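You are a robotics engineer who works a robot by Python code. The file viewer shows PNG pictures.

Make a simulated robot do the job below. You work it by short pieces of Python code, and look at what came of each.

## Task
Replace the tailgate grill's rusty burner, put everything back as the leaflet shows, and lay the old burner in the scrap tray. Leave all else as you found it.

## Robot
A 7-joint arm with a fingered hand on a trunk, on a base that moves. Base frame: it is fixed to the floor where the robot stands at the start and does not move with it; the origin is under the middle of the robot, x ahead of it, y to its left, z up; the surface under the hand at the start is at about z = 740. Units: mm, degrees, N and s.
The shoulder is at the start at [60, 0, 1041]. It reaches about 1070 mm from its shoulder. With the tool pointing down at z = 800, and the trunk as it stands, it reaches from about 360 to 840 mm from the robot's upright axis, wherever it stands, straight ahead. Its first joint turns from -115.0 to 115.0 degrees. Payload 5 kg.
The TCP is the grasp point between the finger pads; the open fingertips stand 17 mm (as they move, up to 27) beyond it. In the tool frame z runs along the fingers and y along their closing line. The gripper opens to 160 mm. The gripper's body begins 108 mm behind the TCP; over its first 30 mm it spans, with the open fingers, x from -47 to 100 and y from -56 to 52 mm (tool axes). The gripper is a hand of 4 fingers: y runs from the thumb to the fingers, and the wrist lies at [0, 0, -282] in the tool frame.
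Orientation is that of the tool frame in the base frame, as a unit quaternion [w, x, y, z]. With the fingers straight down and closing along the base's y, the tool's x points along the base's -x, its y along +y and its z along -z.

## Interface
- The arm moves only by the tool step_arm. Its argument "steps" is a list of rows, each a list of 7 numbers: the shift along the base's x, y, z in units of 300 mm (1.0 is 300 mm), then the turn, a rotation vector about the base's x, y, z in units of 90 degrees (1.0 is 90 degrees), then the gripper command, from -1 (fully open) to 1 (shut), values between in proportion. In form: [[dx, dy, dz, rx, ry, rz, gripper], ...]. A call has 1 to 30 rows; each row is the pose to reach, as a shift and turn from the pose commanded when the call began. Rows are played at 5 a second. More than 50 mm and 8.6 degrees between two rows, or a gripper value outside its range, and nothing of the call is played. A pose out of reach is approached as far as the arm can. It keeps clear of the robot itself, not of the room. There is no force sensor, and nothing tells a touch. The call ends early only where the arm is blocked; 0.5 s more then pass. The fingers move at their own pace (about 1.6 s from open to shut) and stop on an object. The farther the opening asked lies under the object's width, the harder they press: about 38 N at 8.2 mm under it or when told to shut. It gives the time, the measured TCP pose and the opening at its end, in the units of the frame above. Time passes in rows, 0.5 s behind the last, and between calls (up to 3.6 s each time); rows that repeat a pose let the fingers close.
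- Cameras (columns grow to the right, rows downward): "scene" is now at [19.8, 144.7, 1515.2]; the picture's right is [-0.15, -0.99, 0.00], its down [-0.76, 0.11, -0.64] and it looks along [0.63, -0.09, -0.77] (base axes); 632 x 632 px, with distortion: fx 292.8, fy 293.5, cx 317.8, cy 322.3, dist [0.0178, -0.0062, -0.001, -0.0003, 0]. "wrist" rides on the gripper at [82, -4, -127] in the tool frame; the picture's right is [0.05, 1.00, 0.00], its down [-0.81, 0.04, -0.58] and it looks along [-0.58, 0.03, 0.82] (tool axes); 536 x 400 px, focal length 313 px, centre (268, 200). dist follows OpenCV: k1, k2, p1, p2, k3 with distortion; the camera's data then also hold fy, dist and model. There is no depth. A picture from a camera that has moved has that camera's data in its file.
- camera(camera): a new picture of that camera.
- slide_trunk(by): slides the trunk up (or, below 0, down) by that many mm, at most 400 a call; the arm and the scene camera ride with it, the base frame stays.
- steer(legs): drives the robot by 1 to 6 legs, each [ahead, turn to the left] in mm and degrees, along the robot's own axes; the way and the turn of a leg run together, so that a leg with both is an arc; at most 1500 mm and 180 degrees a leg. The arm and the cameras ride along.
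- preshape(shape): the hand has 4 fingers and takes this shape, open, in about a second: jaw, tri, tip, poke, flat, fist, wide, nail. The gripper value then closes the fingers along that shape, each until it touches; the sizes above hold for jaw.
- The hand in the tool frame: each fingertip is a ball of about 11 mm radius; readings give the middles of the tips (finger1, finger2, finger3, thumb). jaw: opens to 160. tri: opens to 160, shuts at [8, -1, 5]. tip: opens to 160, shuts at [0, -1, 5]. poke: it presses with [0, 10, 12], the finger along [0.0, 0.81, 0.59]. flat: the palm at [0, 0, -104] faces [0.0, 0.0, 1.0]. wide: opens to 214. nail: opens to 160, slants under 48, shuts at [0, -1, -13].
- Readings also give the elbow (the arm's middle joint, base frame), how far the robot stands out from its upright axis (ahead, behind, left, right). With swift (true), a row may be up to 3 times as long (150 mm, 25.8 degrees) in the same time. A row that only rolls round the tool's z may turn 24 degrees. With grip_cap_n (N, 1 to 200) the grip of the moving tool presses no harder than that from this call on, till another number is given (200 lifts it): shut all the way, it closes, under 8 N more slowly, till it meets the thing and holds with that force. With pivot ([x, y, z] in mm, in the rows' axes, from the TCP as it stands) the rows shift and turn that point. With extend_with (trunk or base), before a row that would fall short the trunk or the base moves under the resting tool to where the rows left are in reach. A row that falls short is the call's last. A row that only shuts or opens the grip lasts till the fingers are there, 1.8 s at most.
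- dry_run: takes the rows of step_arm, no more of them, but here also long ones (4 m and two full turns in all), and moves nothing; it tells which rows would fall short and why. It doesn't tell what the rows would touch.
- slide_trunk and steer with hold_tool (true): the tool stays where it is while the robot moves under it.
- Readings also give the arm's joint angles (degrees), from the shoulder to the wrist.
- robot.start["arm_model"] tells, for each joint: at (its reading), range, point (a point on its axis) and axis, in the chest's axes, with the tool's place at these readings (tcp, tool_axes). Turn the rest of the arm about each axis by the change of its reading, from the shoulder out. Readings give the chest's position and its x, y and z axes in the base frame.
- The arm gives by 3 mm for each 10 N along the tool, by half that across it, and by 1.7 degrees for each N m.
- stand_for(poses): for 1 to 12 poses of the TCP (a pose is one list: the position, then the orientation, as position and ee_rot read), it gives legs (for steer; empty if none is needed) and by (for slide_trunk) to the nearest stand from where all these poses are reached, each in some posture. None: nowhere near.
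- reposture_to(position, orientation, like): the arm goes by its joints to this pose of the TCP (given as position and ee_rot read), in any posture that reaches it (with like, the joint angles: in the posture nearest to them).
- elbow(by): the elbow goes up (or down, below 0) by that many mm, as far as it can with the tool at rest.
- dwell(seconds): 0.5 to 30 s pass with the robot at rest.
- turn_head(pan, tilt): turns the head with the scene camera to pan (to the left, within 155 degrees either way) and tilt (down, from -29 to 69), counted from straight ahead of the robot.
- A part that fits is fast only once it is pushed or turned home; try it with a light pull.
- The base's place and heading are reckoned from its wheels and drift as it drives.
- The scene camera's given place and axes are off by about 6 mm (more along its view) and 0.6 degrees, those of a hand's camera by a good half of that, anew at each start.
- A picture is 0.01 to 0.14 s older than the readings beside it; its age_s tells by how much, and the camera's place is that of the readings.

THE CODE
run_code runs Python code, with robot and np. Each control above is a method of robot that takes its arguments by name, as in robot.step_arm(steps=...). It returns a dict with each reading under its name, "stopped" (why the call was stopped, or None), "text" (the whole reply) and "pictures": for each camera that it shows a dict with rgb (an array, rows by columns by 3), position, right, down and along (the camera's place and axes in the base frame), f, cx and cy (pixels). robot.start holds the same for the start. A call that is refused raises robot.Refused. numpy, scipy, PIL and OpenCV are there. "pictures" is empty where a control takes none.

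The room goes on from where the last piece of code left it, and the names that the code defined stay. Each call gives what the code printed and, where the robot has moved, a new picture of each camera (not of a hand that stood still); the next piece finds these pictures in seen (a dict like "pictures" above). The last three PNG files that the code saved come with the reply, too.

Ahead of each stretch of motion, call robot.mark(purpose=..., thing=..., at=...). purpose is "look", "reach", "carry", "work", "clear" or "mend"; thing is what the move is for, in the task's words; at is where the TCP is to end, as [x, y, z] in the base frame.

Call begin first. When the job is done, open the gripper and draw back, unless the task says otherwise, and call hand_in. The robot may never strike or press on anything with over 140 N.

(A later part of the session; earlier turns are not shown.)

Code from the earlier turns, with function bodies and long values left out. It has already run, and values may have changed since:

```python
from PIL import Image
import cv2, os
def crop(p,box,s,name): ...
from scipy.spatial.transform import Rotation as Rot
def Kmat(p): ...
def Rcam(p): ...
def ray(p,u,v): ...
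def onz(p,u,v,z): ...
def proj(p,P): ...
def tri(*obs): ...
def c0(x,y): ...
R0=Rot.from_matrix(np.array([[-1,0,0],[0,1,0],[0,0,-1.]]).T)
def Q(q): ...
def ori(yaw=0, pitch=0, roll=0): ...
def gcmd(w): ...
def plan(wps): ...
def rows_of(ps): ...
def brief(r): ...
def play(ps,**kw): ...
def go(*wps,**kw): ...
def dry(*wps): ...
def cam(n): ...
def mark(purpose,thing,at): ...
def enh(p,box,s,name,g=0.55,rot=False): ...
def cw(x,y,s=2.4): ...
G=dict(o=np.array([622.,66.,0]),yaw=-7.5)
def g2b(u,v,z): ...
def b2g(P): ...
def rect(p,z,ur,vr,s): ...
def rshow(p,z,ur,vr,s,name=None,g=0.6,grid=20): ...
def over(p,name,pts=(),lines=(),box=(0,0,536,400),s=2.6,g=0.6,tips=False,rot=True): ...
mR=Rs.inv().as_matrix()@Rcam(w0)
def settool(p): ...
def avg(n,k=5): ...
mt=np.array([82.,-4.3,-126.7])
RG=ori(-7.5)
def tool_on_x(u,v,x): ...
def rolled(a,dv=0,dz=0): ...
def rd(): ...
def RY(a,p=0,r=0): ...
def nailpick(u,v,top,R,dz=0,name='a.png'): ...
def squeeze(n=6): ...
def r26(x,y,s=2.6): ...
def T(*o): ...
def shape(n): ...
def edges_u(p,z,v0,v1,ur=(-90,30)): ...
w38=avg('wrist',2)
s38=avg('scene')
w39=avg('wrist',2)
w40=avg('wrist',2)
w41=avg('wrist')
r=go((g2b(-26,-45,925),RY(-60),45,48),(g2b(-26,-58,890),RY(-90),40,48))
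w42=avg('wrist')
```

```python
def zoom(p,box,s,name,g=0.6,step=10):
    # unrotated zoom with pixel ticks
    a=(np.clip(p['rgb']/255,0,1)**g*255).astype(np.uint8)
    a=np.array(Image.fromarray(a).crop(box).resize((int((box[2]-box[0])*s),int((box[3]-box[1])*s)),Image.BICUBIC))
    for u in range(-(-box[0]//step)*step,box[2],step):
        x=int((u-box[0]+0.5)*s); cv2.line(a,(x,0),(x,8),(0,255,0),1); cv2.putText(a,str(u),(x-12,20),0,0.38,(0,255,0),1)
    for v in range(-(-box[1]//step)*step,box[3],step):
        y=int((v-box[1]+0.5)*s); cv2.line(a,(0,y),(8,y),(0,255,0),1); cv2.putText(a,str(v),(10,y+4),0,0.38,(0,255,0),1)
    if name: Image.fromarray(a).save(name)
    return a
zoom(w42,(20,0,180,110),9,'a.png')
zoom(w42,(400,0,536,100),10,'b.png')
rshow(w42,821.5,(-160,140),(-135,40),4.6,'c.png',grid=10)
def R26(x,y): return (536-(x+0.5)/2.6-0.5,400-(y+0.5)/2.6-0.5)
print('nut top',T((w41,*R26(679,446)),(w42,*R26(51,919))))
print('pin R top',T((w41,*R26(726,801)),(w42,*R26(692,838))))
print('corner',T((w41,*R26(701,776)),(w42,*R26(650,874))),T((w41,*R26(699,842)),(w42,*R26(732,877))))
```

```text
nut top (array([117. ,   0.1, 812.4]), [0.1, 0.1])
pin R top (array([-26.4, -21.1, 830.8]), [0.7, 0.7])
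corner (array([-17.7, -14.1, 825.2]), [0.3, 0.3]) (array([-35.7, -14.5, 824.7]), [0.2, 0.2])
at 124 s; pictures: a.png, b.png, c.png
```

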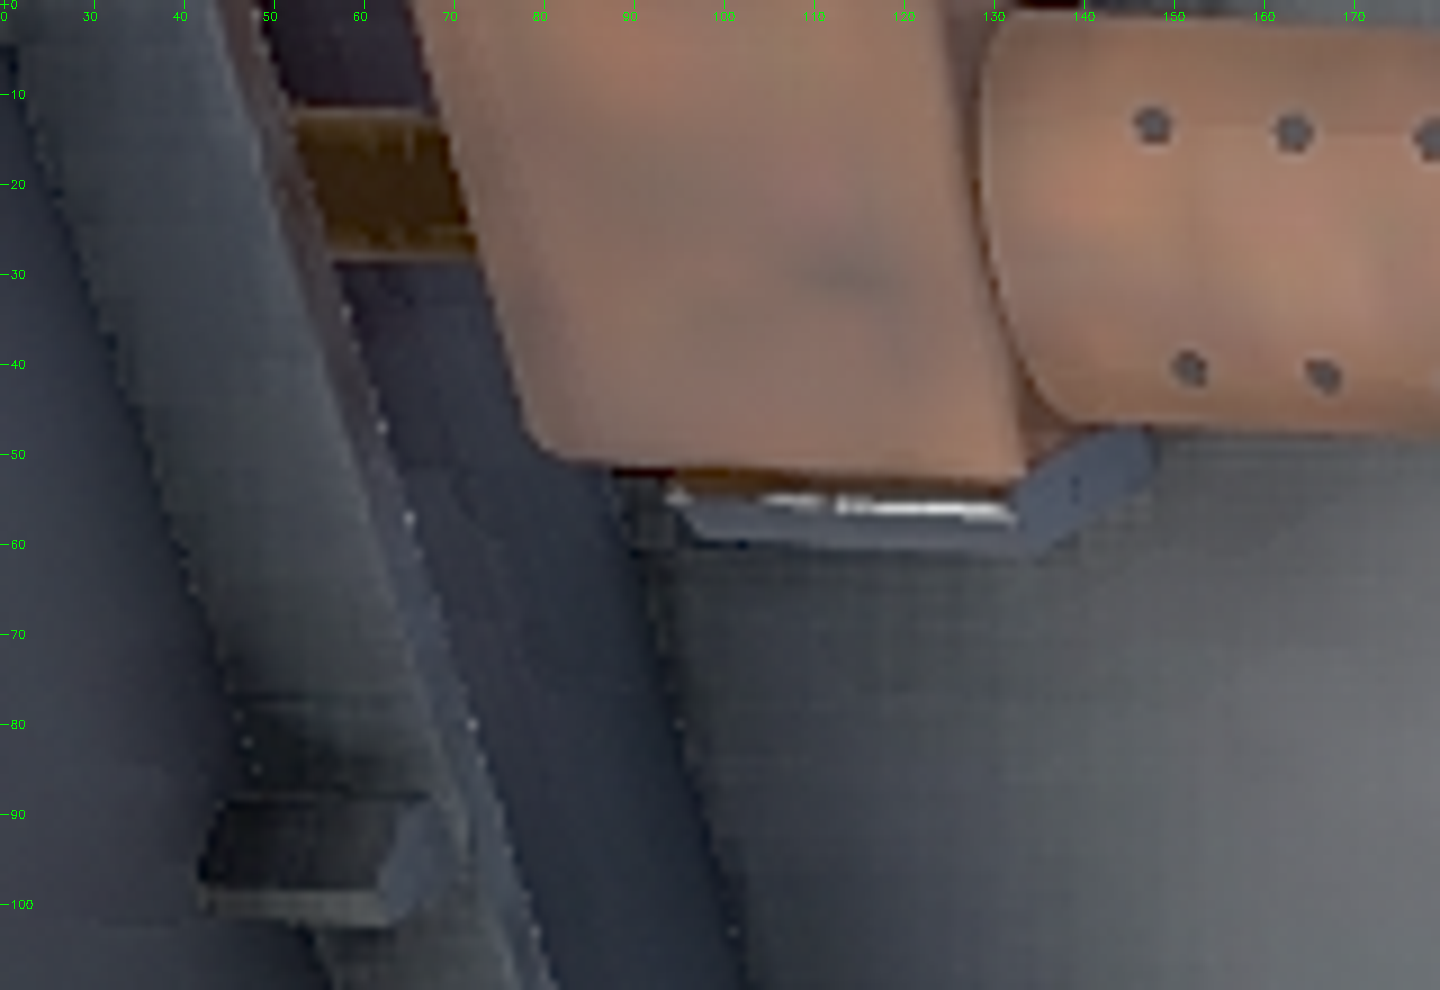

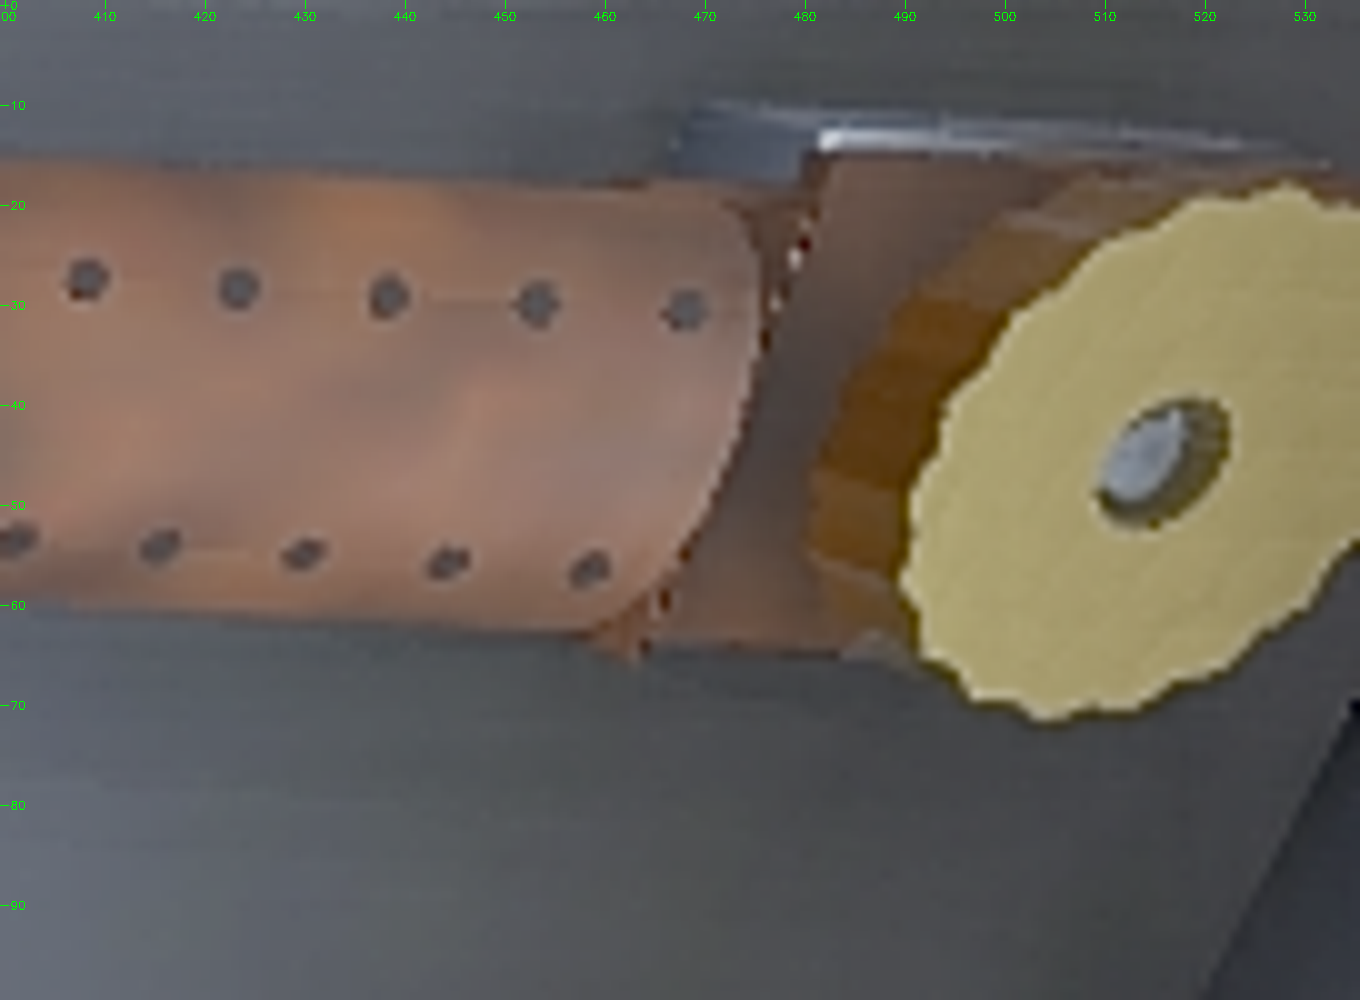

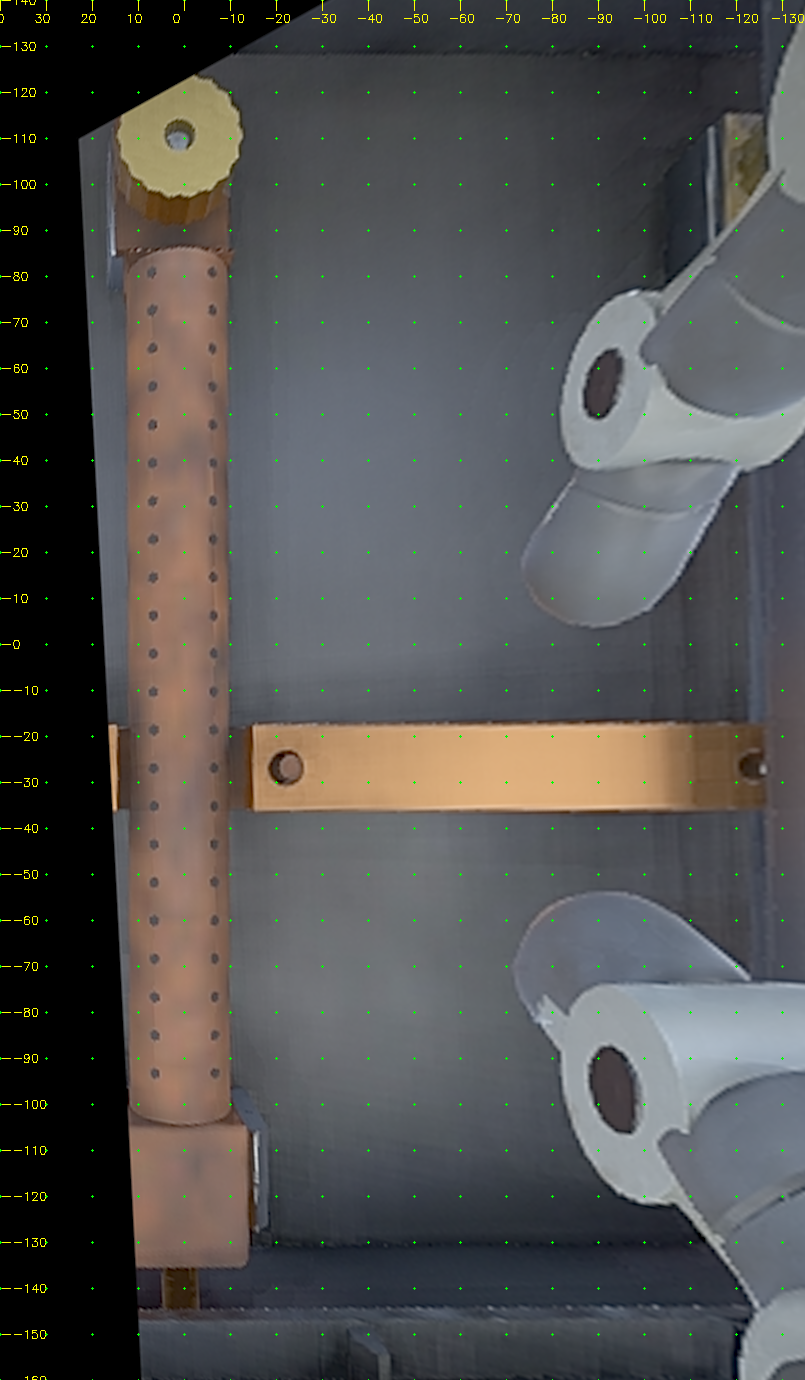

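```python
from scipy import ndimage as ndi
from scipy.optimize import least_squares
print('w39',tool_on_x(379,181,11.5),tool_on_x(448,244,12.5),tool_on_x(167,174,13.5),tool_on_x(67,225,15))
print('w71',tool_on_x(*R26(348,559),11.5),tool_on_x(*R26(175,388),12.5),tool_on_x(*R26(1056,585),13.5),tool_on_x(*R26(1302,436),15))
print('w52 jaw',tool_on_x(411,115,41.5),tool_on_x(504,167,42.5),tool_on_x(157,175,13.5),tool_on_x(55,227,15))
print('nail39',tool_on_x(399,193,11.5),tool_on_x(486,255,12.5),tool_on_x(132,177,13.5),tool_on_x(31,236,15))
def blob(p,u,v,rad=3,dark=True):
    g=p['rgb'][...,0].astype(float); 
    for it in range(3):
        iu,iv=int(round(u)),int(round(v)); w=g[iv-rad:iv+rad+1,iu-rad:iu+rad+1]
        if w.shape!=(2*rad+1,)*2: return None
        d=(np.percentile(w,70)-w) if dark else (w-np.percentile(w,30)); d=np.clip(d-0.35*d.max(),0,None)
        yy,xx=np.mgrid[-rad:rad+1,-rad:rad+1]; u,v=iu+(d*xx).sum()/d.sum(),iv+(d*yy).sum()/d.sum()
    return u,v
# burner ports
ports={}
for side,v in (('L',6.9),('R',-6.3)):
    for k in range(22):
        u=80.8-k*8.285
        q=proj(w42,g2b(u,v-(0.4*k/21),821.5))[0]; b=blob(w42,*q,4)
        if b: ports[(side,k)]={'w42':b}
l0=R26(659,509); 
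a=zoom(w41,(240,0,330,260),5,'a.png')
for (side,k),o in ports.items():
    P=onz(w42,*o['w42'],822); q=proj(w41,P)[0]
    if 4<q[1]<396:
        b=blob(w41,*q,2)
        if b and np.hypot(b[0]-q[0],b[1]-q[1])<2.5: o['w41']=b
for key,o in ports.items():
    if 'w41' in o and key[1]%3==0: print(key,T((w41,*o['w41']),(w42,*o['w42'])))
```

```text
w39 [11.5 48.  -9.2] [ 12.5  59.2 -49.8] [ 13.5 -43.1 -13.9] [ 15. -65. -50.]
w71 [ 11.5  57.3 -11.3] [ 12.5  64.6 -52.4] [ 13.5 -58.2 -15.4] [ 15.  -73.  -53.6]
w52 jaw [41.5 53.  -8.8] [ 42.5  63.  -50.6] [ 13.5 -46.9 -15. ] [ 15.  -68.1 -51.2]
nail39 [ 11.5  53.8 -18.3] [ 12.5  69.5 -54.4] [ 13.5 -56.3 -17.4] [ 15.  -72.8 -55.6]
('L', 3) (array([ 57.2,   6.6, 819.3]), [0.1, 0.1])
('L', 6) (array([ 31.6,   6.6, 821. ]), [0.4, 0.4])
('L', 9) (array([  6.4,   6.5, 822.3]), [0.5, 0.5])
('L', 12) (array([-18.2,   6.8, 822.8]), [0.7, 0.7])
('L', 15) (array([-42.9,   6.5, 823.9]), [0.6, 0.6])
('L', 18) (array([-67.4,   6.4, 824.8]), [0.5, 0.5])
('R', 0) (array([ 83. ,  -6.7, 818.4]), [0.2, 0.2])
('R', 3) (array([ 57.2,  -6.7, 819. ]), [0.2, 0.2])
('R', 6) (array([ 30.6,  -7.2, 823.9]), [0.2, 0.2])
('R', 9) (array([  6.2,  -6.4, 823. ]), [0.4, 0.4])
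('R', 12) (array([-18.9,  -6.7, 824.8]), [0.4, 0.4])
('R', 15) (array([-43. ,  -6.8, 824.8]), [0.2, 0.2])
('R', 18) (array([-67.3,  -6.5, 824.7]), [0.5, 0.5])
at 124 s; pictures: a.png
```

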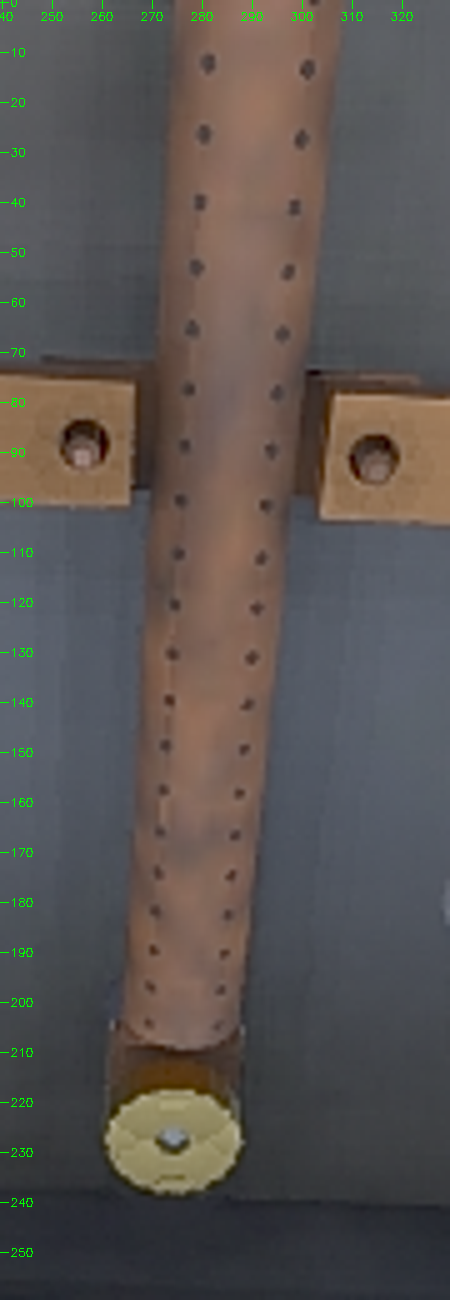

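```python
PICS=dict(w41=w41,w42=w42)
OBS=[] # (pic, pointname, u, v, sigma)
for key,o in ports.items():
    if 'w41' in o:
        for k in o: OBS.append((k,'port%s%d'%key,*o[k],0.4))
OBS+=[('w41','nut',273.9,227.0,0.4),('w42','nut',516.0,45.7,0.5),
 ('w41','cR1',*R26(701,776),0.5),('w42','cR1',*R26(650,874),0.5),('w41','cR2',*R26(699,842),0.5),('w42','cR2',*R26(732,877),0.5),
 ('w41','holeR',256.3,87.7,0.4),('w42','holeR',269.3,76.0,0.5),('w41','pinR',256.3,90.3,0.6),('w42','pinR',*R26(692,838),0.6)]
def zgroup(n): return 'port' if n.startswith('port') else ('cross' if n[:2] in('cR','cL') or n.startswith('hole') else n)
def corr(p,m,d):
    Rt=p['R'].as_matrix(); Rt2=Rot.from_rotvec(np.radians(d[3:])).as_matrix()@Rt
    pos=p['tcp']+d[:3]+Rt2@(mt+m[:3]); Rc=Rt2@Rot.from_rotvec(np.radians(m[3:])).as_matrix()@mR
    return pos,Rc
def BA(verbose=True):
    names=sorted({o[1] for o in OBS}); pics=sorted({o[0] for o in OBS}); zg=sorted({zgroup(n) for n in names})
    x0=[0.]*(6+6*len(pics)); init={}
    for n in names:
        o=[q for q in OBS if q[1]==n]; init[n]=b2g(tri(*[(PICS[q[0]],q[2],q[3]) for q in o])[0]) if len(o)>1 else b2g(onz(PICS[o[0][0]],o[0][2],o[0][3],822))
        x0+=list(init[n][:2])
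    x0+=[np.mean([init[n][2] for n in names if zgroup(n)==g]) for g in zg]
    k0=6+6*len(pics); k1=k0+2*len(names)
    pi=np.array([pics.index(o[0]) for o in OBS]); ni=np.array([names.index(o[1]) for o in OBS]); zi=np.array([zg.index(zgroup(n)) for n in names])
    uv=np.array([o[2:4] for o in OBS]); sg=np.array([o[4] for o in OBS])[:,None]
    def f(x):
        m=x[:6]; C=[corr(PICS[k],m,x[6+6*i:12+6*i]) for i,k in enumerate(pics)]
        xy=x[k0:k1].reshape(-1,2); P=g2b(xy[:,0],xy[:,1],x[k1:][zi])[ni]
        pos=np.array([c[0] for c in C])[pi]; Rc=np.array([c[1] for c in C])[pi]
        c=np.einsum('ni,nij->nj',P-pos,Rc); e=(c[:,:2]/c[:,2:]*313.4+[268,200]-uv)/sg
        return np.concatenate([e.ravel(),m/[2,2,2.5,.3,.3,.3],(x[6:k0].reshape(-1,6)/[.7,.7,.7,.12,.12,.12]).ravel()])
    s=least_squares(f,np.array(x0),loss='soft_l1',f_scale=2); x=s.x
    cov=np.linalg.pinv(s.jac.T@s.jac); sd=np.sqrt(np.diag(cov))
    pts={n:np.array([*x[k0+2*i:k0+2*i+2],x[k1+zi[i]]]) for i,n in enumerate(names)}
    if verbose:
        print('mount',[round(a,2) for a in x[:6]],'sd',[round(a,2) for a in sd[:6]],'cost',round(s.cost,1),len(OBS))
        for i,k in enumerate(pics): print(k,[round(a,2) for a in x[6+6*i:12+6*i]])
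        for i,n in enumerate(names):
            if not n.startswith('port') or n[5:] in('0','10','18'): print(n,pts[n],sd[k0+2*i].round(1),sd[k1+zi[i]].round(1))
    return x[:6],{k:x[6+6*i:12+6*i] for i,k in enumerate(pics)},pts
def fixed(p,m,d=np.zeros(6)):
    q=dict(p); pos,Rc=corr(p,m,d); q['position']=pos; q['right'],q['down'],q['along']=Rc.T; return q
MC,DC,PT=BA()
q41=fixed(w41,MC,DC['w41']); q42=fixed(w42,MC,DC['w42'])
rshow(q41,PT['nut'][2],(40,190),(-130,130),5,'a.png',grid=10)
```

```text
mount [np.float64(-1.45), np.float64(0.64), np.float64(-0.01), np.float64(0.1), np.float64(-0.09), np.float64(-0.02)] sd [np.float64(1.51), np.float64(1.01), np.float64(2.5), np.float64(0.22), np.float64(0.22), np.float64(0.3)] cost 29.3 84
w41 [np.float64(0.06), np.float64(0.12), np.float64(0.16), np.float64(0.0), np.float64(-0.01), np.float64(0.08)]
w42 [np.float64(-0.06), np.float64(-0.12), np.float64(-0.16), np.float64(0.01), np.float64(0.02), np.float64(-0.08)]
cR1 [-18.  -14.2 832.5] 0.9 5.1
cR2 [-35.4 -14.5 832.5] 0.8 5.1
holeR [-26.6 -21.3 832.5] 0.8 5.1
nut [109.   -0.5 823.9] 3.8 5.7
pinR [-26.5 -20.9 837.2] 0.8 5.2
portL10 [ -3.1   5.9 831.8] 1.1 5.1
portL18 [-66.    5.7 831.8] 0.9 5.1
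portR0 [ 75.6  -6.6 831.8] 2.7 5.1
portR10 [ -3.4  -7.4 831.8] 1.1 5.1
portR18 [-65.9  -6.8 831.8] 0.9 5.1
at 124 s; pictures: a.png
```

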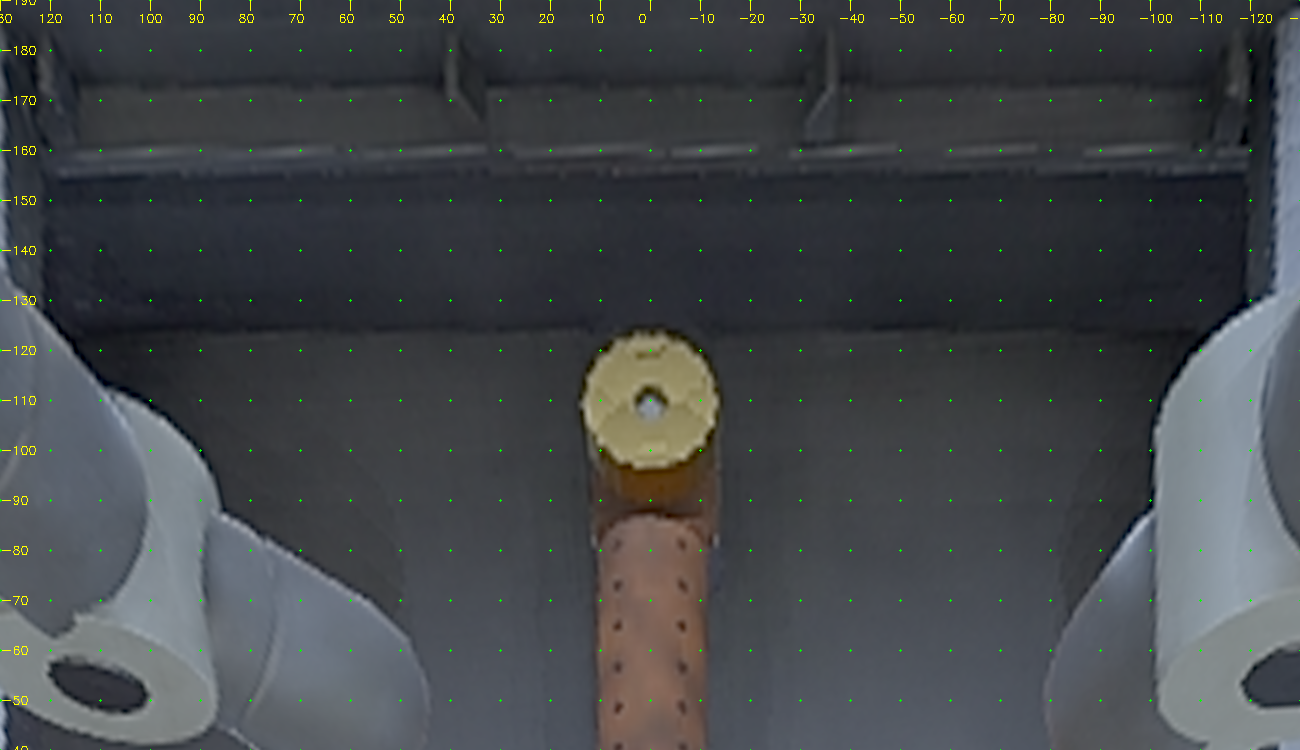

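```python
def seg(a,b,r0,r1=None,n=7):
    a,b=np.array(a,float),np.array(b,float); r1=r0 if r1 is None else r1
    t=np.linspace(0,1,n)[:,None]; return np.hstack([a+(b-a)*t,r0+(r1-r0)*t])
def hand(shape,w,spare=0):
    ws=[0,39,52,71,110,160]
    I=lambda *v: np.interp(w,ws,v)
    ft=(11+w/2,6); fd=(I(32,48,53,57.3,74,87),I(-6,-9.2,-9,-11.3,-14.5,-15)); fp=(I(53,59.2,63,64.6,68,70),I(-45,-49.8,-50.6,-52.4,-55,-54))
    tt=(-13-w/2,4); td=(-I(26,43.1,46.9,58.2,71.7,87.7),I(-12,-13.9,-15,-15.4,-15.4,-14)); tp=(-I(56,65,68,73,77,71),I(-45,-50,-51.2,-53.6,-56,-52))
    if shape=='nail':
        ft=(11+w/2,-12); fd=(ft[0]+23,-18.3); fp=(fd[0]+16,-54.4); tt=(-13-w/2,-14); td=(tt[0]-23,-18); tp=(td[0]-17,-55.6)
    H={}
    def fing(x): return np.vstack([seg((x,*ft),(x,*fd),11),seg((x,*fd),(x,*fp),11.5,12.5),seg((x,*fp),(x,38,-105),12.5,13)])
    def nail(x,t,d,r,sg):
        a=np.array(t)-np.array(d); a/=np.linalg.norm(a); n=np.array([a[1],-a[0]])*sg; e=np.array(t)+a*r*0.9+n*(r-1)
        return seg((x-5,*e),(x+5,*e),1,n=3)
    H['f2']=np.vstack([fing(0),nail(0,ft,fd,11,1)])
    H['th']=np.vstack([seg((0,*tt),(0,*td),13),seg((0,*td),(0,*tp),13.5,15),seg((0,*tp),(0,-40,-100),15,16),nail(0,tt,td,13,-1)])
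    for k,x in (('f1',30),('f3',-30)):
        if shape=='jaw': H[k]=np.vstack([fing(x),nail(x,ft,fd,11,1)])
        else:
            tip=np.array([125,-15])*(1-spare)+np.array([95,4.5])*spare
            H[k]=np.vstack([seg((x,*tip),(x,38,-105),12.5,13,14),seg((x,tip[0]+7,tip[1]+7),(x,*tip),5,n=2)])
    H['palm']=np.vstack([seg((x,y,-125),(x,y,-165),21) for x in (-28,0,28) for y in (-34,0,31)]+[seg((0,0,-165),(0,0,-330),48)])
    H['cam']=np.vstack([seg((55,y,z),(88,y,z),15) for y in (-12,6) for z in (-123,-140)])
    return H
def box(c0,c1): return (np.array(c0,float),np.array(c1,float))
ENV=dict(back=box((156,-214,785),(160,214,900)),front=box((-160,-214,785),(-156,214,900)),left=box((-160,208.7,785),(160,213,900)),right=box((-160,-214.5,785),(160,-210.4,900)),
 floor=box((-160,-214,780),(160,214,789.5)),tl_b=box((143.5,-210,835),(156,210,840)),tl_f=box((-156,-210,835),(-143.5,210,840)),gl_b=box((149,-210,883),(156,210,888)),gl_f=box((-156,-210,883),(-149,210,888)))
for v in (-140.5,-0.5,139.5):
    for s in (-1,1):
        ENV['pegb%d%d'%(v,s)]=box((143.5,v+s*32-2,840),(156,v+s*32+2,852)); ENV['pegf%d%d'%(v,s)]=box((-156,v+s*32-2,840),(-143.5,v+s*32+2,852))
    ENV['tube%d'%v]=box((-130,v-10.5,812),(82,v+10.5,833)); ENV['post%d'%v]=box((82,v-13,789),(124,v+13,812))
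    if v!=-0.5: ENV['nut%d'%v]=box((97,v-13,812),(123,v+13,824))
def Rg(R): return (Rot.from_euler('z',-G['yaw'],degrees=True)*R)
def clear(pg,R,H,skip=(),env=None):
    best=(1e9,); M=Rg(R).as_matrix()
    for k,s in H.items():
        P=pg+s[:,:3]@M.T
        for n,(a,b) in (env or ENV).items():
            if (k,n) in skip: continue
            q=np.maximum(a-P,P-b); d=np.linalg.norm(np.maximum(q,0),axis=1)+np.minimum(q.max(1),0)-s[:,3]; m=d.min()
            if m<best[0]: best=(round(float(m),1),k,n)
    return best
NUT=np.array([110,-0.5,818.5])
def nutpose(psi,tau,flip,rho=0):
    R=Rot.from_euler('z',-7.5+psi,degrees=True)*Rot.from_euler('y',-tau,degrees=True)*Rot.from_euler('x',rho,degrees=True)*Rot.from_euler('z',180*flip,degrees=True)*R0
    return NUT-Rg(R).apply([0,-1,5]),R
for flip in (0,1):
  for tau in (10,20,30,40,50):
    out=[]
    for psi in range(-60,70,10):
        p,R=nutpose(psi,tau,flip)
        c=min(clear(p,R,hand('tip',w,sp),skip=[('f2','post0'),('th','post0')]) for w,sp in ((27,0),(27,1),(38,0)))
        out.append('%d:%.0f%s'%(psi,c[0],'' if c[0]>3 else '('+c[1]+','+c[2][:5]+')'))
    print(flip,tau,' '.join(o for o in out if float(o.split(':')[1].split('(')[0])>-6))
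```

```text
0 10 10:-1(f1,tube1) 20:2(f3,tube1) 30:-1(f3,tube1)
0 20 10:-1(f1,tube1) 20:3 30:3 40:-3(th,tl_b)
0 30 10:-1(f1,tube1) 20:2(f1,floor) 30:2(f1,floor) 40:0(th,tl_b)
0 40 10:-2(f1,floor) 20:-2(f1,floor) 30:-2(f1,floor) 40:-4(f1,tube0)
0 50 
1 10 -30:-1(f1,tube-) -20:2(f1,tube-) -10:-1(f3,tube-)
1 20 -40:-3(th,tl_b) -30:3 -20:3 -10:-1(f3,tube-)
1 30 -40:0(th,tl_b) -30:2(f3,floor) -20:2(f3,floor) -10:-1(f3,tube-)
1 40 -40:-4(f3,tube0) -30:-2(f3,floor) -20:-2(f3,floor) -10:-2(f3,floor)
1 50
at 124 s; pictures: none, as the robot has not moved
```

```python
NUT=np.array([110,-0.5,820.0])
HS=[hand('tip',w,sp) for w,sp in ((27,0),(27,0.6),(36,0))]
res=[]
for tau in (10,15,20,25,30,35,40,50):
  for rho in (0,4,8,12):
    ok=[]
    for psi in range(-30,75,5):
        p,R=nutpose(psi,tau,0,rho)
        c=min(clear(p,R,H,skip=[('f2','post0'),('th','post0')]) for H in HS)
        ok.append((psi,c))
    good=[a for a,c in ok if c[0]>=1.5]
    if good:
        lo,hi=min(good),max(good); d=dict(ok)
        print(tau,rho,lo,hi,len(good),d.get(lo-5),d.get(hi+5))
```

```text
10 0 15 20 2 (-1.3, 'f1', 'tube139') (0.0, 'f3', 'tube139')
10 4 10 25 4 (-1.1, 'f1', 'tube139') (-0.0, 'th', 'tl_b')
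10 8 5 25 5 (-4.5, 'f3', 'pegb139-1') (-2.5, 'th', 'tl_b')
10 12 5 20 4 (-2.4, 'f3', 'pegb139-1') (-0.7, 'th', 'tl_b')
15 0 15 30 4 (-1.2, 'f1', 'tube139') (0.0, 'th', 'tl_b')
15 4 15 30 4 (0.8, 'f1', 'tube139') (-2.1, 'th', 'tl_b')
15 8 5 25 5 (-2.0, 'f3', 'pegb139-1') (-0.9, 'th', 'tl_b')
15 12 5 20 4 (1.2, 'f3', 'pegb139-1') (1.0, 'th', 'tl_b')
20 0 15 35 5 (-1.0, 'f1', 'tube139') (-1.9, 'th', 'tl_b')
20 4 15 30 4 (0.9, 'f1', 'tube139') (-0.7, 'th', 'tl_b')
20 8 5 25 5 (0.8, 'f3', 'pegb139-1') (0.6, 'th', 'tl_b')
20 12 0 25 6 (-2.0, 'f3', 'pegb139-1') (-2.1, 'th', 'tl_b')
25 0 15 35 5 (-0.9, 'f1', 'tube139') (-0.6, 'th', 'tl_b')
25 4 15 30 4 (1.1, 'f1', 'tube139') (0.7, 'th', 'tl_b')
25 8 10 30 5 (-0.4, 'f1', 'tube139') (-2.1, 'th', 'tl_b')
25 12 0 25 6 (1.2, 'f3', 'pegb139-1') (-0.6, 'th', 'tl_b')
30 0 15 35 5 (-0.8, 'f1', 'tube139') (0.7, 'th', 'tl_b')
30 4 15 35 5 (1.2, 'f1', 'tube139') (-1.9, 'th', 'tl_b')
30 8 10 30 5 (-1.3, 'f1', 'tube139') (-0.7, 'th', 'tl_b')
30 12 0 25 6 (0.9, 'f1', 'tube139') (0.9, 'th', 'tl_b')
35 0 15 40 6 (-0.9, 'f1', 'tube139') (-1.7, 'th', 'tl_b')
35 4 15 35 5 (1.2, 'f1', 'tube139') (-0.7, 'th', 'tl_b')
35 8 10 30 5 (-1.2, 'f1', 'tube139') (0.7, 'th', 'tl_b')
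35 12 5 30 6 (-1.4, 'f1', 'tube139') (-2.5, 'th', 'tl_b')
40 0 15 40 6 (-0.9, 'f1', 'tube139') (-2.6, 'f1', 'tube0')
40 4 15 35 5 (1.2, 'f1', 'tube139') (0.6, 'th', 'tl_b')
40 8 10 35 6 (-1.1, 'f1', 'tube139') (-2.6, 'th', 'tl_b')
40 12 5 30 6 (-2.9, 'f1', 'tube139') (-1.2, 'th', 'tl_b')
50 4 15 25 3 (1.1, 'f1', 'tube139') (0.0, 'f1', 'tube0')
50 8 10 25 4 (-1.1, 'cam', 'tube0') (-1.0, 'f1', 'tube0')
50 12 5 25 5 (-5.7, 'cam', 'tube0') (-1.0, 'f1', 'tube0')
at 124 s; pictures: none, as the robot has not moved
```

```python
E2=dict(ENV); E2['crossR']=box((-35.5,-126,823),(-17.5,-14,830.5)); E2['crossL']=box((-35.5,14,823),(-17.5,125,830.5))
for v in (-140.5,139.5): E2['tent%d'%v]=box((-148,v-26.7,839.5),(148,v+26.7,861))
for roll in (8,10,12):
    for off in (0,2,4):
        R=RY(-180,0,roll)
        print(roll,off,[min(clear(np.array([3,-140.5+off,z]),R,hand('jaw',w),env=E2) for z in (856,870,885,900,915)) for w in (64,68,72)])
RT=RY(-180,0,10)
mark('reach','right heat tent',g2b(3,-139,856))
r=go((g2b(-15,-70,935),RY(-120),60,45))
shape('jaw')
r=go((g2b(3,-135,935),RY(-170,0,8),75,45),(g2b(3,-139,920),RT,68,20),(None,None,68),(None,None,68),grip_cap_n=15)
print(r['fingertips'])
w43=avg('wrist'); print(b2g(w43['tcp']))
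over(w43,'a.png',s=2.4,g=0.55); rshow(w43,861,(-170,70),(-230,-50),5,'b.png',grid=10)
```

```text
8 0 [(2.5, 'f2', 'right'), (2.1, 'f2', 'right'), (1.7, 'f2', 'right')]
8 2 [(3.7, 'f2', 'tent-140'), (4.1, 'f2', 'right'), (3.7, 'f3', 'right')]
8 4 [(1.7, 'f2', 'tent-140'), (3.7, 'f3', 'tent-140'), (5.6, 'f2', 'right')]
10 0 [(3.9, 'th', 'tent-140'), (3.8, 'f2', 'right'), (3.2, 'f3', 'right')]
10 2 [(3.7, 'f3', 'tent-140'), (5.7, 'f3', 'tent-140'), (5.2, 'f3', 'right')]
10 4 [(1.7, 'f3', 'tent-140'), (3.7, 'f3', 'tent-140'), (5.6, 'f2', 'tent-140')]
12 0 [(3.5, 'th', 'tent-140'), (5.3, 'f3', 'right'), (4.3, 'f3', 'right')]
12 2 [(3.6, 'f2', 'tent-140'), (5.6, 'f3', 'tent-140'), (6.3, 'f3', 'right')]
12 4 [(1.6, 'f2', 'tent-140'), (3.6, 'f3', 'tent-140'), (5.5, 'f2', 'tent-140')]
t 125.7 pos [594.8, 3.5, 935.7] err [0.7 3.9 0.7] roterr [ 0.4 -0.1  0.1] w 58.5 J [-2.6, 8.2, -2.6, 118.3, -16.1, 62.6, 20.1]  
t 126.6 pos [594.6, 3.6, 935.5] err [0.5 4.  0.5] roterr [ 0.3 -0.1  0.2] w 159.5 J [-2.6, 8.2, -2.6, 118.3, -16.1, 62.6, 19.9]  
t 129.3 pos [603.8, -69.0, 919.1] err [ 0.9  2.2 -0.9] roterr [0.5 0.1 0. ] w 66.8 J [-7.2, 12.0, -11.0, 116.7, -25.8, 61.6, 83.0]  
[[30.6, 43.7, 5.5], [-0.2, 44.4, 6.0], [-30.0, 44.2, 6.2], [0.7, -46.4, 4.5]]
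[   3.  -137.6  919.3]
at 129 s; pictures: scene, wrist, a.png, b.png
```

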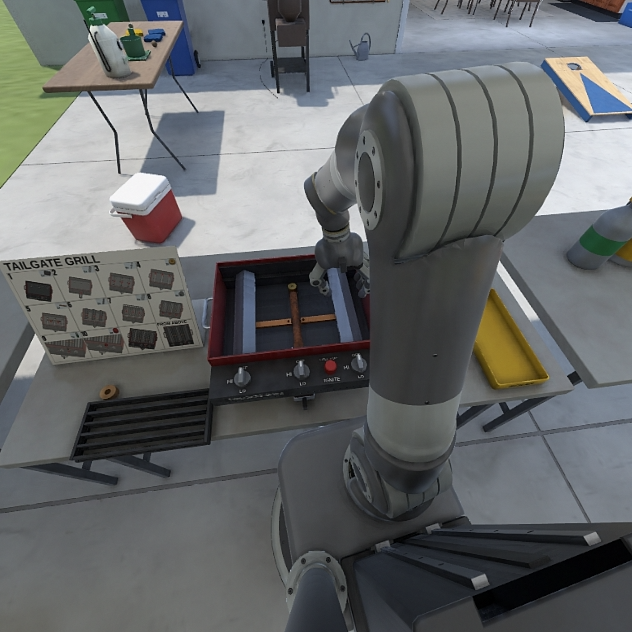

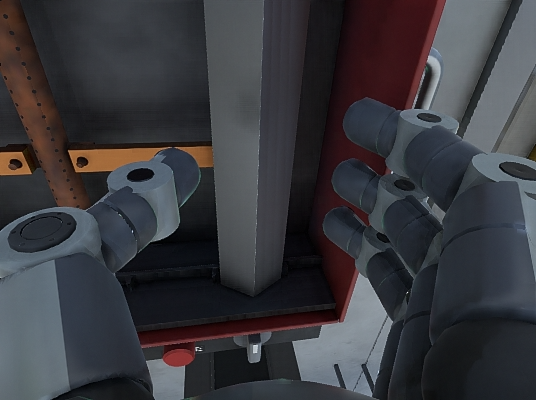

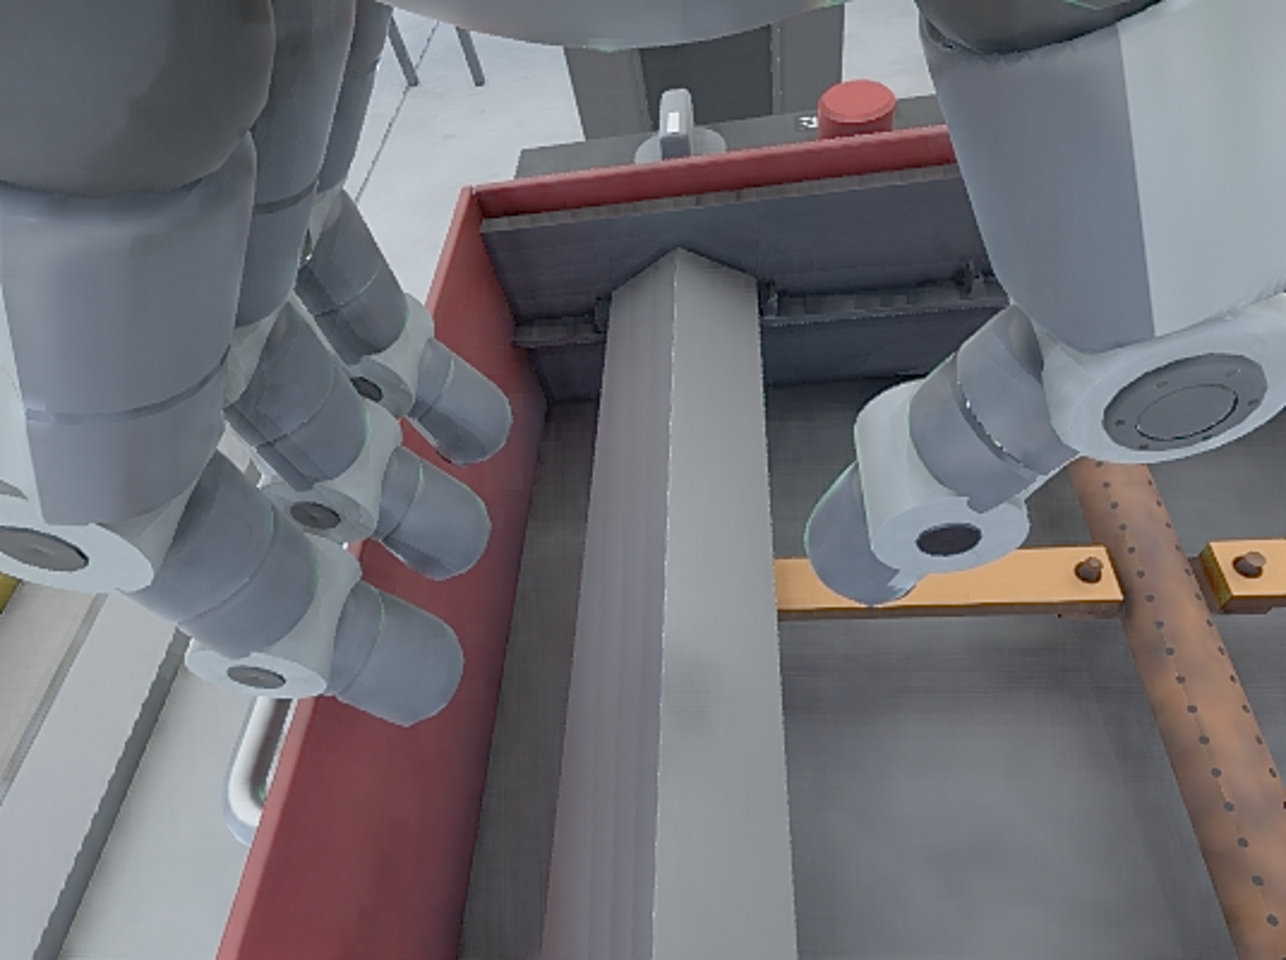

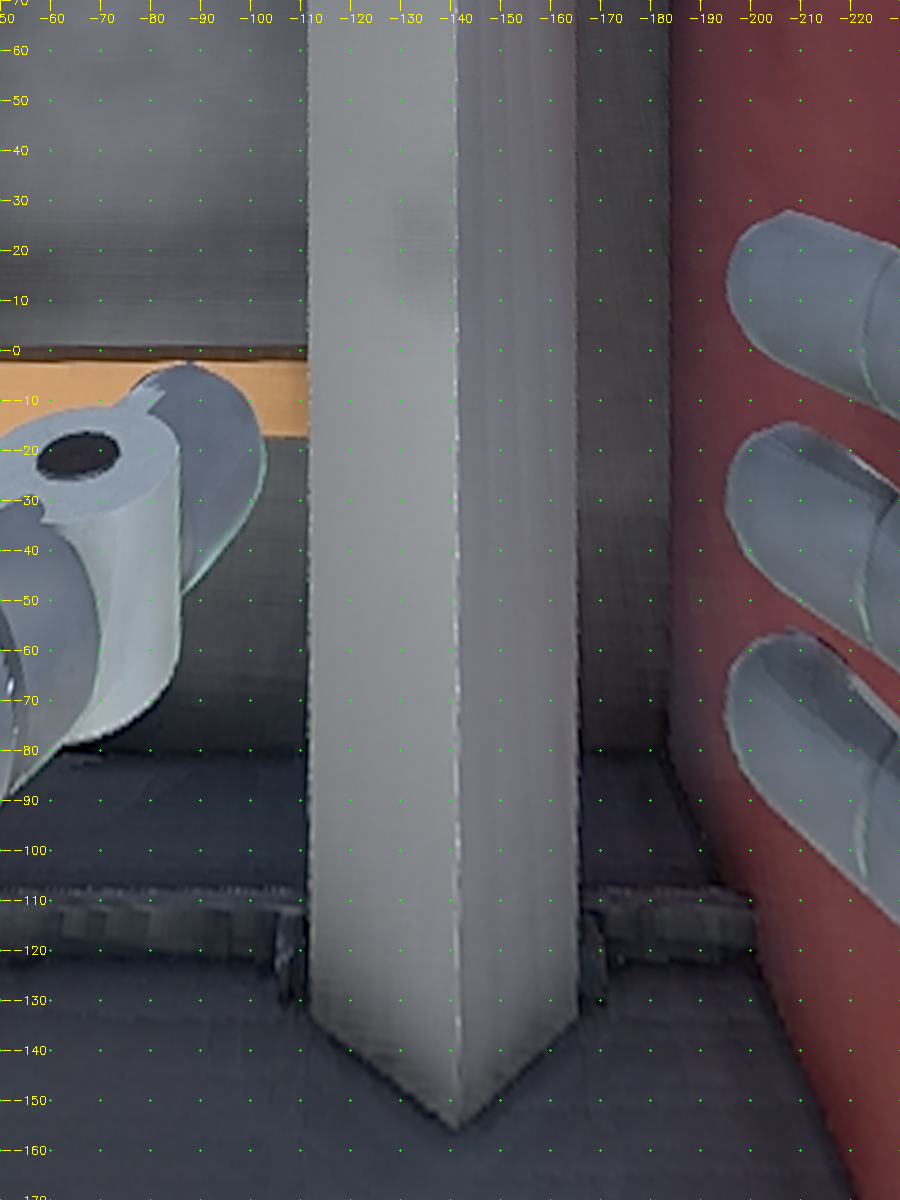

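```python
zoom(w43,(0,130,130,190),11,'a.png')
PICS['w43']=w43
for key,o in ports.items():
    n='port%s%d'%key
    if n in PT:
        q=proj(w43,g2b(*PT[n]))[0]
        if key[1] in (0,5,10,15): print(n,q)
def R24(x,y): return (536-(x+0.5)/2.4-0.5,400-(y+0.5)/2.4-0.5)
print(R24(1169,652),R24(1180,680),R24(1192,709),R24(1216,772))
```

```text
portL5 [-2.9 66.8]
portL10 [ 24.7 131.8]
portL15 [ 46.7 183.4]
portR0 [-10.1 -16.3]
portR5 [23.8 67.6]
portR10 [ 47.6 131.8]
portR15 [ 66.5 182.6]
(48.208333333333314, 127.625) (43.625, 115.95833333333331) (38.625, 103.875) (28.625, 77.625)
at 129 s; pictures: a.png
```

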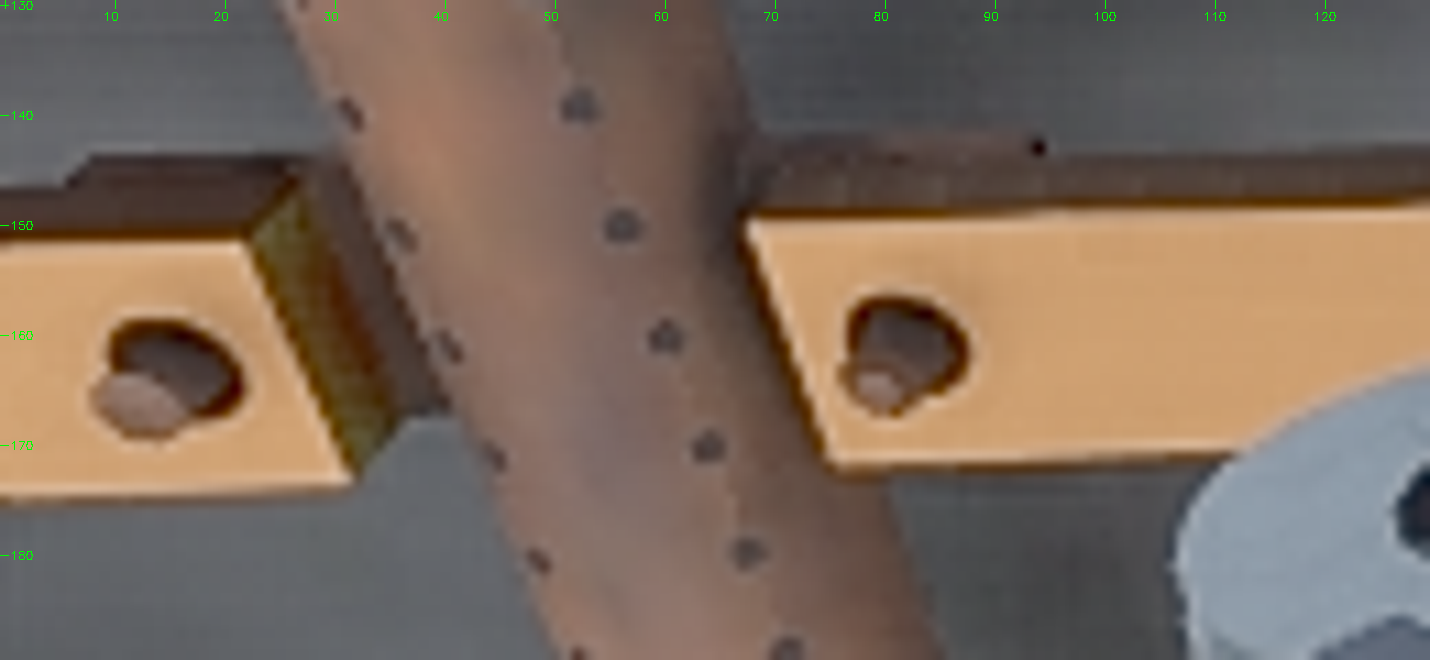

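```python
OBS+=[('w43','holeR',82.4,161.3,0.5),('w43','pinR',79.7,164.9,0.6),('w43','cR1',67.4,149.5,0.5),('w43','cR2',75.3,172.1,0.5),
 ('w43','holeL',15.5,163.0,0.5),('w41','holeL',314.6,91.2,0.4),('w43','cL1',21.7,151.3,0.5),('w43','cL2',31.8,173.5,0.5),('w41','cL1',*R26(603,770),0.5),('w41','cL2',*R26(597,836),0.5)]
for k,(u,v) in {10:(48.2,127.6),11:(52.4,139.0),12:(56.4,150.1),13:(60.3,160.2),14:(64.2,170.1),15:(67.7,179.8),9:(43.6,116.0),8:(38.6,103.9),6:(28.6,77.6)}.items():
    b=blob(w43,u,v,3); OBS.append(('w43','portR%d'%k,*b,0.4))
MC,DC,PT=BA()
for k in DC: globals()['q'+k[1:]]=fixed(PICS[k],MC,DC[k])
print('tent eave inner line (v) by assumed height')
for z in (845,850,855,860):
    print(z,b2g(onz(q43,*R24(775,555),z))[1].round(1),b2g(onz(q43,*R24(577,600),z))[1].round(1),b2g(onz(q41,*R26(1062,640),z))[1].round(1),b2g(onz(q42,*R26(700,453),z))[1].round(1), '| skirt bottom',b2g(onz(q41,*R26(1040,640),z-12))[1].round(1),b2g(onz(q42,*R26(700,482),z-12))[1].round(1),'end',b2g(onz(q43,*R24(756,277),z))[0].round(1),b2g(onz(q41,*R26(983,322),z))[0].round(1))
```

```text
mount [np.float64(-0.83), np.float64(0.61), np.float64(-0.35), np.float64(0.14), np.float64(-0.18), np.float64(0.04)] sd [np.float64(1.25), np.float64(0.91), np.float64(2.45), np.float64(0.19), np.float64(0.2), np.float64(0.27)] cost 44.9 103
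w41 [np.float64(-0.12), np.float64(0.2), np.float64(0.13), np.float64(0.0), np.float64(-0.0), np.float64(0.09)]
w42 [np.float64(-0.01), np.float64(-0.36), np.float64(-0.23), np.float64(0.0), np.float64(0.02), np.float64(-0.08)]
w43 [np.float64(0.13), np.float64(0.15), np.float64(0.09), np.float64(0.01), np.float64(0.01), np.float64(-0.02)]
cL1 [-18.1  13.3 832. ] 0.7 3.7
cL2 [-35.5  13.2 832. ] 0.7 3.7
cR1 [-18.1 -14.4 832. ] 0.6 3.7
cR2 [-35.6 -14.6 832. ] 0.6 3.7
holeL [-26.8  20.4 832. ] 0.7 3.7
holeR [-26.9 -21.5 832. ] 0.6 3.7
nut [109.8  -0.7 822.9] 2.5 4.5
pinR [-26.8 -21.1 837.1] 0.6 3.7
portL10 [ -3.    5.8 830.7] 0.7 3.7
portL18 [-66.3   5.7 830.7] 0.8 3.7
portR0 [ 76.3  -6.8 830.7] 1.3 3.7
portR10 [ -3.2  -7.5 830.7] 0.6 3.7
portR18 [-66.3  -6.9 830.7] 0.7 3.7
tent eave inner line (v) by assumed height
845 -110.8 -170.3 -118.8 -119.5 | skirt bottom -117.7 -118.8 end -155.6 161.8
850 -110.9 -168.9 -116.4 -115.3 | skirt bottom -115.5 -114.9 end -149.6 156.0
855 -110.9 -167.4 -114.0 -111.1 | skirt bottom -113.2 -111.1 end -143.6 150.1
860 -110.9 -166.0 -111.6 -106.9 | skirt bottom -110.9 -107.2 end -137.5 144.3
at 129 s; pictures: none, as the robot has not moved
```

```python
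r=go((g2b(3,-139,875),RT,68,15),(g2b(3,-139,856),RT,68,7))
w44=avg('wrist',2); print(b2g(w44['tcp']))
r=go((None,None,40),(None,None,40),(None,None,40),(None,None,40),grip_cap_n=15)
print(r['fingertips'])
w45=avg('wrist',2)
mark('carry','right heat tent',g2b(-125,-334,760))
r=go((g2b(3,-139,864),RT,40,3),(g2b(3,-138.5,874),RT,40,5))
print(r['fingertips'])
w46=avg('wrist',2); print(b2g(w46['tcp']))
over(w45,'a.png',s=2.2,g=0.55); over(w46,'b.png',s=2.2,g=0.55)
```

```text
t 130.9 pos [602.3, -69.9, 855.0] err [-0.6  1.3 -1. ] roterr [0.5 0.1 0. ] w 67.9 J [-6.9, 18.0, -10.9, 120.0, -22.4, 50.7, 87.2]  
[   2.8 -138.6  853.7]
t 132.6 pos [602.4, -70.1, 855.3] err [-0.5  1.1 -0.7] roterr [0.5 0.1 0. ] w 52.2 J [-6.9, 18.0, -11.0, 120.0, -22.4, 50.6, 87.3]  
[[29.7, 36.3, 5.9], [0.0, 35.9, 6.4], [-30.2, 35.6, 5.5], [-0.2, -38.0, 3.9]]
t 134.2 pos [603.6, -70.5, 873.1] err [ 0.6  0.2 -0.9] roterr [0.5 0.1 0. ] w 52.0 J [-7.1, 16.1, -11.1, 119.2, -23.3, 53.7, 86.0]  
[[29.7, 36.3, 5.9], [0.0, 35.9, 6.4], [-30.2, 35.6, 5.5], [-0.3, -39.8, 4.7]]
[   3.  -137.5  873.6]
at 134 s; pictures: scene, wrist, a.png, b.png
```

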